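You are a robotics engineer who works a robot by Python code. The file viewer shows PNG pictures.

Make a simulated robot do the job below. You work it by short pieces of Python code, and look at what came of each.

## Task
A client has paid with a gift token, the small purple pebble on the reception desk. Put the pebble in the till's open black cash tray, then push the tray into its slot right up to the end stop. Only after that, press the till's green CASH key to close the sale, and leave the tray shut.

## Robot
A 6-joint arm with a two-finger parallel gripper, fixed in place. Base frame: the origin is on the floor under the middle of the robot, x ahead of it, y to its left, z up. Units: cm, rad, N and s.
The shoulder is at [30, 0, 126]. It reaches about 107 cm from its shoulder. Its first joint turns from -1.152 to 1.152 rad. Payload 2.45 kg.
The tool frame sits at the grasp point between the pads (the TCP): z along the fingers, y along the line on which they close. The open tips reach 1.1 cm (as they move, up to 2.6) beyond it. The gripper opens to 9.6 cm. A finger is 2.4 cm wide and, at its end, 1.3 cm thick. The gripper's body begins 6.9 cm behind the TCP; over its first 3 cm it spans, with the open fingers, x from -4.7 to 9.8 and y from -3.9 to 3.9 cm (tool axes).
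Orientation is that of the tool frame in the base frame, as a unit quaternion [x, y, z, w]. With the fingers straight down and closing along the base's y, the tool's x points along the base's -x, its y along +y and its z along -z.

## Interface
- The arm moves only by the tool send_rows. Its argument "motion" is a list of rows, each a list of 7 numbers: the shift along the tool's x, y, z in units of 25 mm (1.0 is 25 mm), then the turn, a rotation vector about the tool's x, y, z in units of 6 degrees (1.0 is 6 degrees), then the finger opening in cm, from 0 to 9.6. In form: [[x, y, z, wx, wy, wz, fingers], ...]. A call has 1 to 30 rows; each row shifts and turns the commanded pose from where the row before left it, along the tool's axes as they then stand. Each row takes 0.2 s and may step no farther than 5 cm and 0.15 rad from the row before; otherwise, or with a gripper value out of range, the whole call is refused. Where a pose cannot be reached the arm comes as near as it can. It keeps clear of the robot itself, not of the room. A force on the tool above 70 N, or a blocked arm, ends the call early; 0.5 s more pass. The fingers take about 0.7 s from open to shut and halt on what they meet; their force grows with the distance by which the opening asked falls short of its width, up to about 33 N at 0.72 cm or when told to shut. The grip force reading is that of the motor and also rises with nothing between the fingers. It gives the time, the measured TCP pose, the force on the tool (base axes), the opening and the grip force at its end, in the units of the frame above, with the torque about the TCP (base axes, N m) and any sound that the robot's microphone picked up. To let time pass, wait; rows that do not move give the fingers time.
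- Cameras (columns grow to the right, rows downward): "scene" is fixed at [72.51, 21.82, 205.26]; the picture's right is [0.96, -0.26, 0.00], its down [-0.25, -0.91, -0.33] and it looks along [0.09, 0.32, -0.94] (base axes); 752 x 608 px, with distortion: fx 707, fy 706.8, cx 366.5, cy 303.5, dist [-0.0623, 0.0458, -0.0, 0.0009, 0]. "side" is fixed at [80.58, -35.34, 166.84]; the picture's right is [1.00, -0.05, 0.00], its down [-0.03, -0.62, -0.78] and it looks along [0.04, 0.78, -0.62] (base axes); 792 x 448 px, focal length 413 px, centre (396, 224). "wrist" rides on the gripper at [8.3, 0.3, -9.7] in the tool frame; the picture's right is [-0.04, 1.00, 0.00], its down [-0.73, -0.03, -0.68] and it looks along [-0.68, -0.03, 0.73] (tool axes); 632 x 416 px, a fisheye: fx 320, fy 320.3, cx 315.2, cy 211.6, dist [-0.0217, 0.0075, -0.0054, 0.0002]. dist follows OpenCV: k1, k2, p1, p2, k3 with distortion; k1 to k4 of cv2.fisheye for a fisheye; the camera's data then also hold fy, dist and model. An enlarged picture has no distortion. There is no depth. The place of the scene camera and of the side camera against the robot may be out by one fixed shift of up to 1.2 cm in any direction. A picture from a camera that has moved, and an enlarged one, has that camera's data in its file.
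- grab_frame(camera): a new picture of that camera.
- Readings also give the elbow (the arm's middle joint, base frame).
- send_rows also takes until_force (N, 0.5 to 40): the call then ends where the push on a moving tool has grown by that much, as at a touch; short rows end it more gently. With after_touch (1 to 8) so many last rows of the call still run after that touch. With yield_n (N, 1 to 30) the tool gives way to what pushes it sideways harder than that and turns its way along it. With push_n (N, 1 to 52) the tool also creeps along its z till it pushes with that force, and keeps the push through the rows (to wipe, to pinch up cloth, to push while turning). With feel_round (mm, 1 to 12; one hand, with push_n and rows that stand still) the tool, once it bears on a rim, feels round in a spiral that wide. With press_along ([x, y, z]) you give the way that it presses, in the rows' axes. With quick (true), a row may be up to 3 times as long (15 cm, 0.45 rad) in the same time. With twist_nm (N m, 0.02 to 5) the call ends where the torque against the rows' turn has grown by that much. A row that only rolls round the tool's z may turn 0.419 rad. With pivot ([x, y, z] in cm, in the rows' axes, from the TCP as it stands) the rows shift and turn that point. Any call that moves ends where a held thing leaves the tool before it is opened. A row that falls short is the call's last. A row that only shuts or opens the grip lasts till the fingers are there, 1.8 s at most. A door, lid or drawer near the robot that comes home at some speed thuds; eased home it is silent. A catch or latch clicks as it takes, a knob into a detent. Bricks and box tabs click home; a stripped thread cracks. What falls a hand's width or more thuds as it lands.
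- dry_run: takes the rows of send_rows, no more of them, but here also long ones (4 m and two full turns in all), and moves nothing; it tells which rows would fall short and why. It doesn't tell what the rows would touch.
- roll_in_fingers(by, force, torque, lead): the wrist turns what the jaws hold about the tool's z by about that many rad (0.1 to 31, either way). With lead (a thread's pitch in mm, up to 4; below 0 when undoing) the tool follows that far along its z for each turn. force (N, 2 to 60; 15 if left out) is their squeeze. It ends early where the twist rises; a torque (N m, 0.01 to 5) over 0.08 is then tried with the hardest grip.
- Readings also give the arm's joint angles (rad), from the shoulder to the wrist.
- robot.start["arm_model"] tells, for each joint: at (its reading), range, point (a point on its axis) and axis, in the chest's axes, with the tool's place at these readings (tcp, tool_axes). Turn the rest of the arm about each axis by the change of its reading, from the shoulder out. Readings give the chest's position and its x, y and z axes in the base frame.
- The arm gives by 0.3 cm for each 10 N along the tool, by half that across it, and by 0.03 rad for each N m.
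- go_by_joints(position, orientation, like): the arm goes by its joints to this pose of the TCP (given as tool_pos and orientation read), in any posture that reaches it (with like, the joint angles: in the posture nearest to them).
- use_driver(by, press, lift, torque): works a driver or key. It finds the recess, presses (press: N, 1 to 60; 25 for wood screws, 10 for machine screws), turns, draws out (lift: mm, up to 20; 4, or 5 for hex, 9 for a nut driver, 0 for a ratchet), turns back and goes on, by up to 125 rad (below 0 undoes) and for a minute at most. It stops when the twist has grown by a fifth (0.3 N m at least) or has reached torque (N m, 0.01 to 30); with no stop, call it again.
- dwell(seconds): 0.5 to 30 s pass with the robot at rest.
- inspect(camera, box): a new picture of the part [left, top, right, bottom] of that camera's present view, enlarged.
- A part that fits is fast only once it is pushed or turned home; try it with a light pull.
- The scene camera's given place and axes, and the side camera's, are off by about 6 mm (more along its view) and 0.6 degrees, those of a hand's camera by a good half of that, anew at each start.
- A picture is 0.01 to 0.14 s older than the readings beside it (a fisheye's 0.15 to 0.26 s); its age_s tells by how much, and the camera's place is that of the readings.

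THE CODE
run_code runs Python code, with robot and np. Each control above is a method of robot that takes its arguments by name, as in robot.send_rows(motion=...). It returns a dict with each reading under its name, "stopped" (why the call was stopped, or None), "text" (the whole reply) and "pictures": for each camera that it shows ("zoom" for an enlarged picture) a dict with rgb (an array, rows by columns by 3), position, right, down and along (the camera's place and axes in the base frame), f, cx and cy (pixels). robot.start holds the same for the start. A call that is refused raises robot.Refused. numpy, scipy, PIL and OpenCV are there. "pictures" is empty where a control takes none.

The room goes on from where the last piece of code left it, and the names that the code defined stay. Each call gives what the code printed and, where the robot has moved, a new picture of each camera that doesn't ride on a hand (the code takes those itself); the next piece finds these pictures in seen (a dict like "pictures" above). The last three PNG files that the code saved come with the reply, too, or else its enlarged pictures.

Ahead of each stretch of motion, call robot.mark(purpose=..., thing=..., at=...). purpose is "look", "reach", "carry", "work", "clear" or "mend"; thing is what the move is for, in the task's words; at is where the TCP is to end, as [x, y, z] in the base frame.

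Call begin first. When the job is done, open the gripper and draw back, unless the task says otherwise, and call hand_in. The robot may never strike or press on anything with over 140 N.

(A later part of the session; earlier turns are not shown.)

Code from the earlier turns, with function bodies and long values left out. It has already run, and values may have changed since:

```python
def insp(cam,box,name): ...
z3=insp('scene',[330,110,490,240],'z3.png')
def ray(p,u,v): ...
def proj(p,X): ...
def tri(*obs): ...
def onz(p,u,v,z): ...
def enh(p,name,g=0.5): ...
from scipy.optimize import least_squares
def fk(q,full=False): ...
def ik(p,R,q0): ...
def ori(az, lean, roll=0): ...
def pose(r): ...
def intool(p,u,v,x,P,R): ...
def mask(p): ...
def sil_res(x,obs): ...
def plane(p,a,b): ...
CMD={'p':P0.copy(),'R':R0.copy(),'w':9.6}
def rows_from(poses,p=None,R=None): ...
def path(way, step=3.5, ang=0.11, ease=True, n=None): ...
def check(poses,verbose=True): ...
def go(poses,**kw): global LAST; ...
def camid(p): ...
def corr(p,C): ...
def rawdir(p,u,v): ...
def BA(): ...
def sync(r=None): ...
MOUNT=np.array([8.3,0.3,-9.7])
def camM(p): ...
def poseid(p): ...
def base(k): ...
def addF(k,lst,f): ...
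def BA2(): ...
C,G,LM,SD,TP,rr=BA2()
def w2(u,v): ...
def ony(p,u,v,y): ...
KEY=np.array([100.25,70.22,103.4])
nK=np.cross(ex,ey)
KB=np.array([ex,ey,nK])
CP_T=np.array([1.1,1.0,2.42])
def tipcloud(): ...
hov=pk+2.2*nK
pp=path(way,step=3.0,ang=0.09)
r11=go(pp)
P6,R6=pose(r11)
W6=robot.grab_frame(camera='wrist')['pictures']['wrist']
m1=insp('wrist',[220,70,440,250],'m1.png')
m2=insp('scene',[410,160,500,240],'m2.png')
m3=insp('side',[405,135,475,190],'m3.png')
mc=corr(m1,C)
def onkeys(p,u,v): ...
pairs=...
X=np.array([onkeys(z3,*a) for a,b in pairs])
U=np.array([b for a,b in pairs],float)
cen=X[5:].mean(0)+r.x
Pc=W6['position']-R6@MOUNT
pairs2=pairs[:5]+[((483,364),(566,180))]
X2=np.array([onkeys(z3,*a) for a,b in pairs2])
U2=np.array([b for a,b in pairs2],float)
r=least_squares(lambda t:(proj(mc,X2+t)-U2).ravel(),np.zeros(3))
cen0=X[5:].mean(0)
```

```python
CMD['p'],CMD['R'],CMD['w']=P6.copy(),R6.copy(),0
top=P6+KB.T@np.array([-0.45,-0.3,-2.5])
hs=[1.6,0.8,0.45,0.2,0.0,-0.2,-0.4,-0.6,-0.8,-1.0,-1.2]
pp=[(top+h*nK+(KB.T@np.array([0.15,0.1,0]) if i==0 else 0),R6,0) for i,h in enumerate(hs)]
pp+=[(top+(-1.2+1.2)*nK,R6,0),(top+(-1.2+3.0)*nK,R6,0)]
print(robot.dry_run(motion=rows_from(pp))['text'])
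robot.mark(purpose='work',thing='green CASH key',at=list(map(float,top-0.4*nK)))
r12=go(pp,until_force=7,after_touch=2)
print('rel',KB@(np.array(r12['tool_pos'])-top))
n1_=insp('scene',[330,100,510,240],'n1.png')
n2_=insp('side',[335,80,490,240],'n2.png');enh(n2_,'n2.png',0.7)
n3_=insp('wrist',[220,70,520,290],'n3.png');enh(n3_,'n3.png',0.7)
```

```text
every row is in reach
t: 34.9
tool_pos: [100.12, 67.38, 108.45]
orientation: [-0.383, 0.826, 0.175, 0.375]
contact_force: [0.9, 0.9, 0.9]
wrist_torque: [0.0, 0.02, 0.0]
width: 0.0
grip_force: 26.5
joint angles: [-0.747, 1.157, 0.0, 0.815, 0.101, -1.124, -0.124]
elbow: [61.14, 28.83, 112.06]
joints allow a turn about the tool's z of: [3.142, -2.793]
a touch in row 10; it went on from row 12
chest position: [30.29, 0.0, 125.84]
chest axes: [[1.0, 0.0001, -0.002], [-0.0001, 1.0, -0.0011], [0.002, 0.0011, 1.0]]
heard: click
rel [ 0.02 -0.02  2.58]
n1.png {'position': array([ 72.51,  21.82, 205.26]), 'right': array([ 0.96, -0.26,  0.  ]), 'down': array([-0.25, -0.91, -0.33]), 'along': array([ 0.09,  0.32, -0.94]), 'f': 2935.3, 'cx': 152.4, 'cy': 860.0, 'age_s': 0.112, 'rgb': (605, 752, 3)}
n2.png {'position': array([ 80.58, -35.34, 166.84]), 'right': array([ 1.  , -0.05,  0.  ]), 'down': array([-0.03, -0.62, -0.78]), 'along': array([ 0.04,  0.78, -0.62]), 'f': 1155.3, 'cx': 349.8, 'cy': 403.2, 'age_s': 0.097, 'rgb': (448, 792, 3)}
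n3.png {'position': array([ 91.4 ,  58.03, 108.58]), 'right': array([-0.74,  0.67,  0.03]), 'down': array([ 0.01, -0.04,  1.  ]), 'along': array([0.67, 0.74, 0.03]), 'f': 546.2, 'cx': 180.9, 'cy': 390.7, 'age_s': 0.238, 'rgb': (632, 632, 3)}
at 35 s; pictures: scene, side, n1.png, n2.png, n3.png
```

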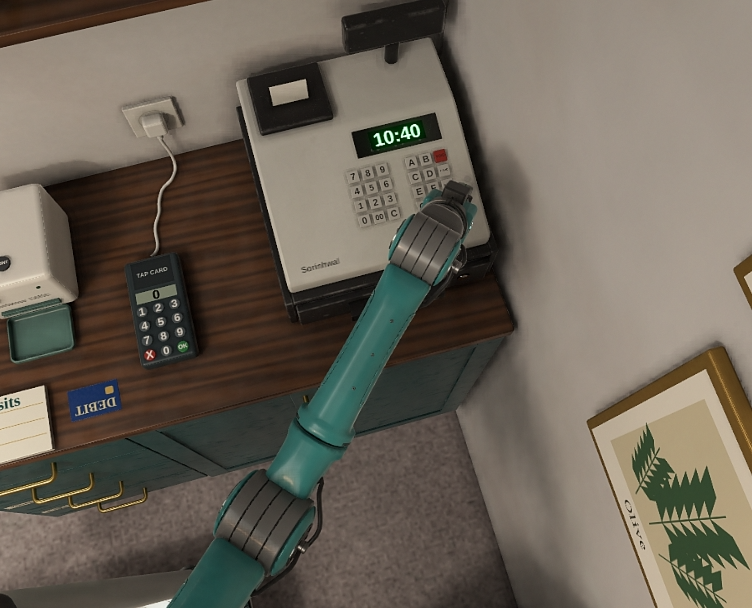

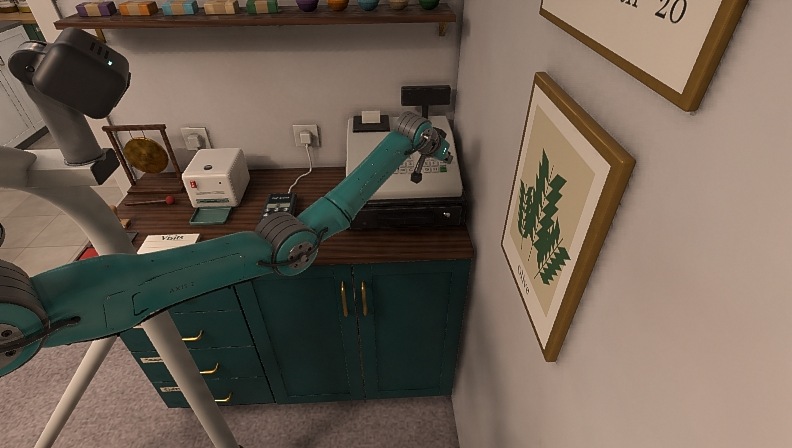

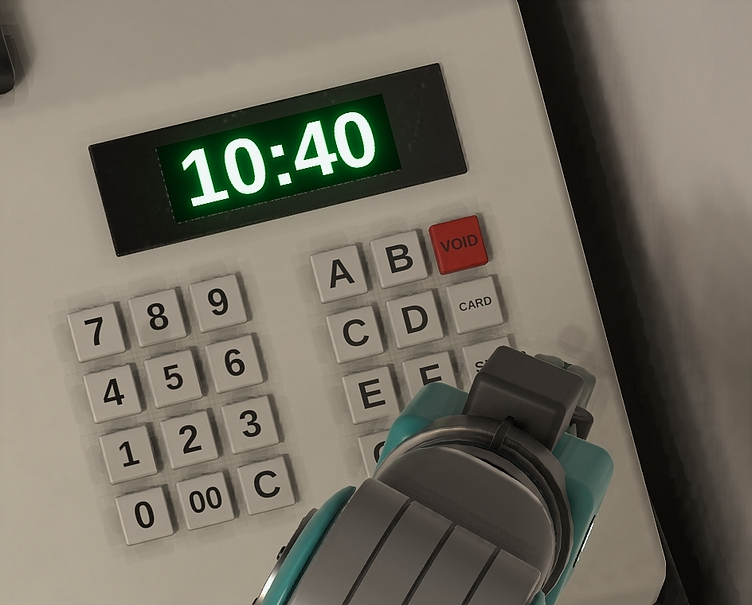

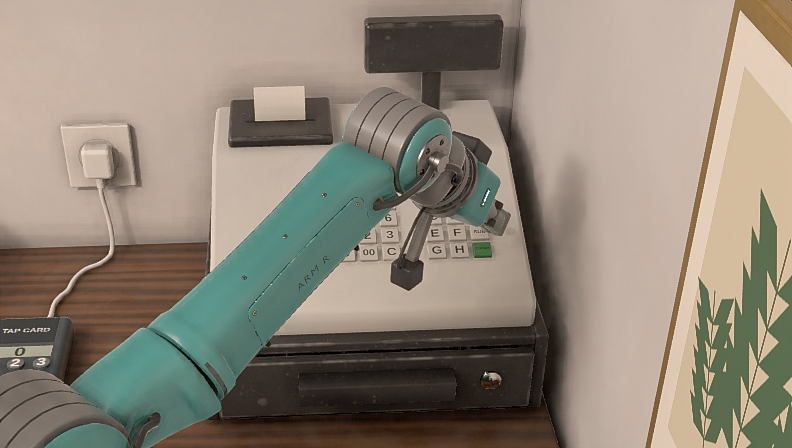

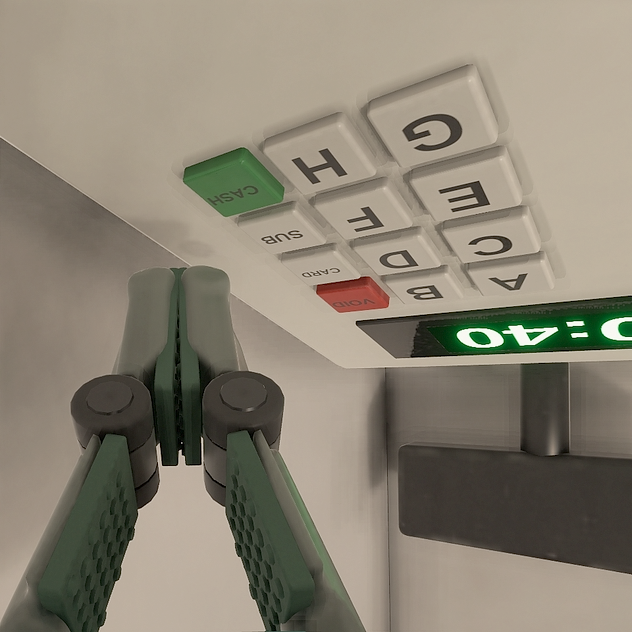

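```python
sync();CMD['w']=0
end=np.array([86,50,112.])
way=[((96.5,62.8,111.2),ori(50,48),2.5),(end,ori(46,48),9.6)]
pp=path(way,step=3.2,ang=0.09);pp.append(pp[-1])
t=robot.dry_run(motion=rows_from(pp))['text'];print(len(pp),t)
if 'every row' in t:
    robot.mark(purpose='clear',thing='green CASH key',at=list(map(float,end)))
    r13=go(pp)
    o1=insp('scene',[220,0,540,340],'o1.png');enh(o1,'o1.png',0.7)
    o2=insp('side',[335,80,490,240],'o2.png');enh(o2,'o2.png',0.6)
    o3=insp('scene',[275,280,335,335],'o3.png');enh(o3,'o3.png',0.5)
```

```text
11 every row is in reach
t: 37.5
tool_pos: [85.72, 50.04, 112.17]
orientation: [-0.357, 0.842, 0.158, 0.373]
contact_force: [0.0, 0.4, -0.6]
wrist_torque: [-0.03, 0.04, 0.01]
width: 9.61
grip_force: 0.1
joint angles: [-0.714, 0.752, 0.0, 1.813, 0.065, -1.731, -0.049]
elbow: [55.2, 21.8, 96.39]
joints allow a turn about the tool's z of: [2.967, -2.967]
chest position: [30.28, -0.04, 125.85]
chest axes: [[1.0, -0.0001, -0.0019], [0.0001, 1.0, -0.0008], [0.0019, 0.0008, 1.0]]
o1.png {'position': array([ 72.51,  21.82, 205.26]), 'right': array([ 0.96, -0.26,  0.  ]), 'down': array([-0.25, -0.91, -0.33]), 'along': array([ 0.09,  0.32, -0.94]), 'f': 1244.1, 'cx': 352.2, 'cy': 540.9, 'age_s': 0.113, 'rgb': (605, 752, 3)}
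o2.png {'position': array([ 80.58, -35.34, 166.84]), 'right': array([ 1.  , -0.05,  0.  ]), 'down': array([-0.03, -0.62, -0.78]), 'along': array([ 0.04,  0.78, -0.62]), 'f': 1155.3, 'cx': 349.8, 'cy': 403.2, 'age_s': 0.098, 'rgb': (448, 792, 3)}
o3.png {'position': array([ 72.51,  21.82, 205.26]), 'right': array([ 0.96, -0.26,  0.  ]), 'down': array([-0.25, -0.91, -0.33]), 'along': array([ 0.09,  0.32, -0.94]), 'f': 7769.6, 'cx': 1052.7, 'cy': 258.9, 'age_s': 0.113, 'rgb': (605, 752, 3)}
at 37 s; pictures: scene, side, o1.png, o2.png, o3.png
```

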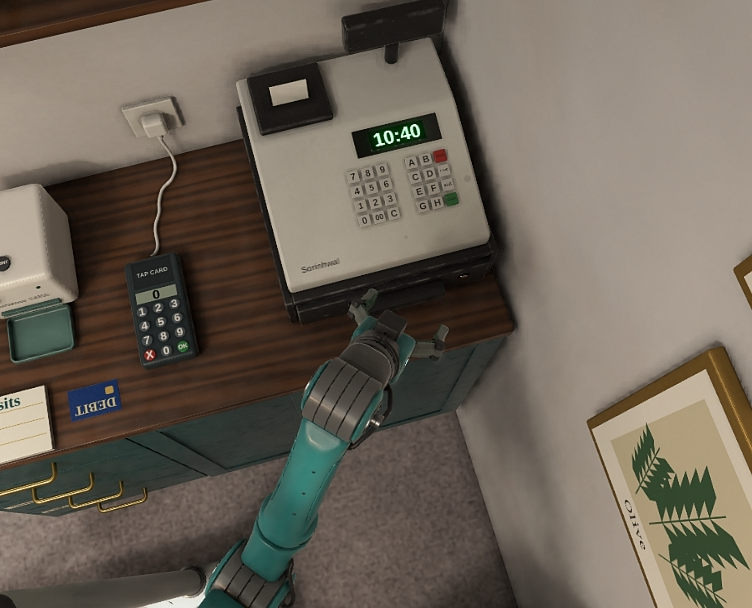

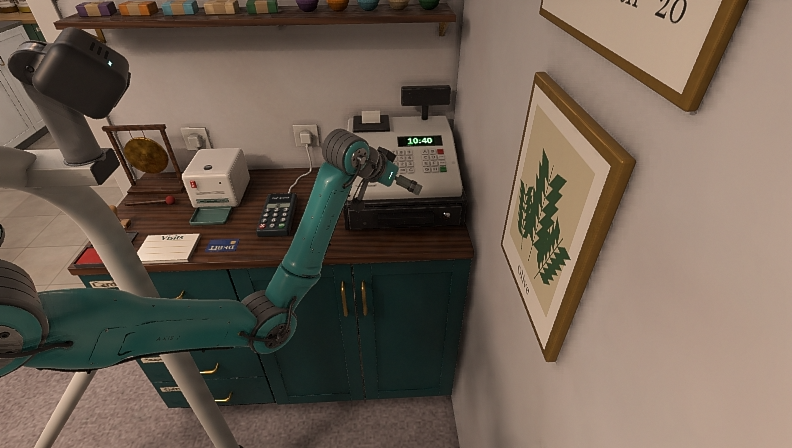

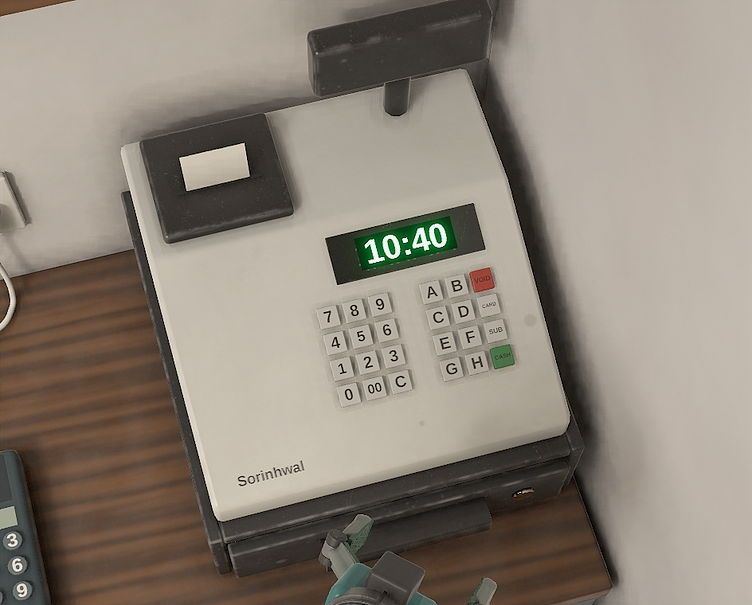

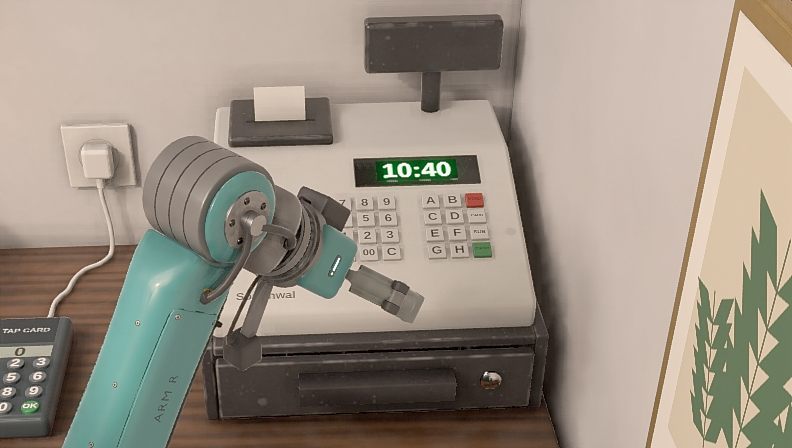

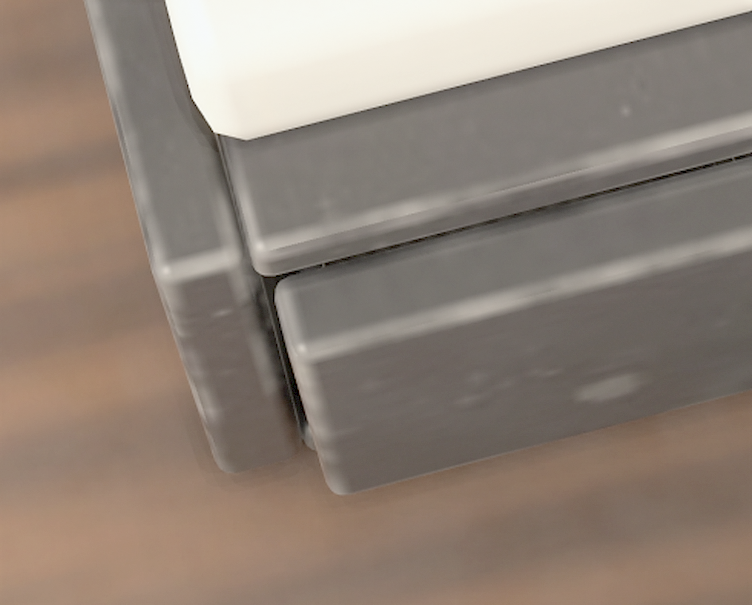

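Request:
hand_in()

```text
Handed in.
```

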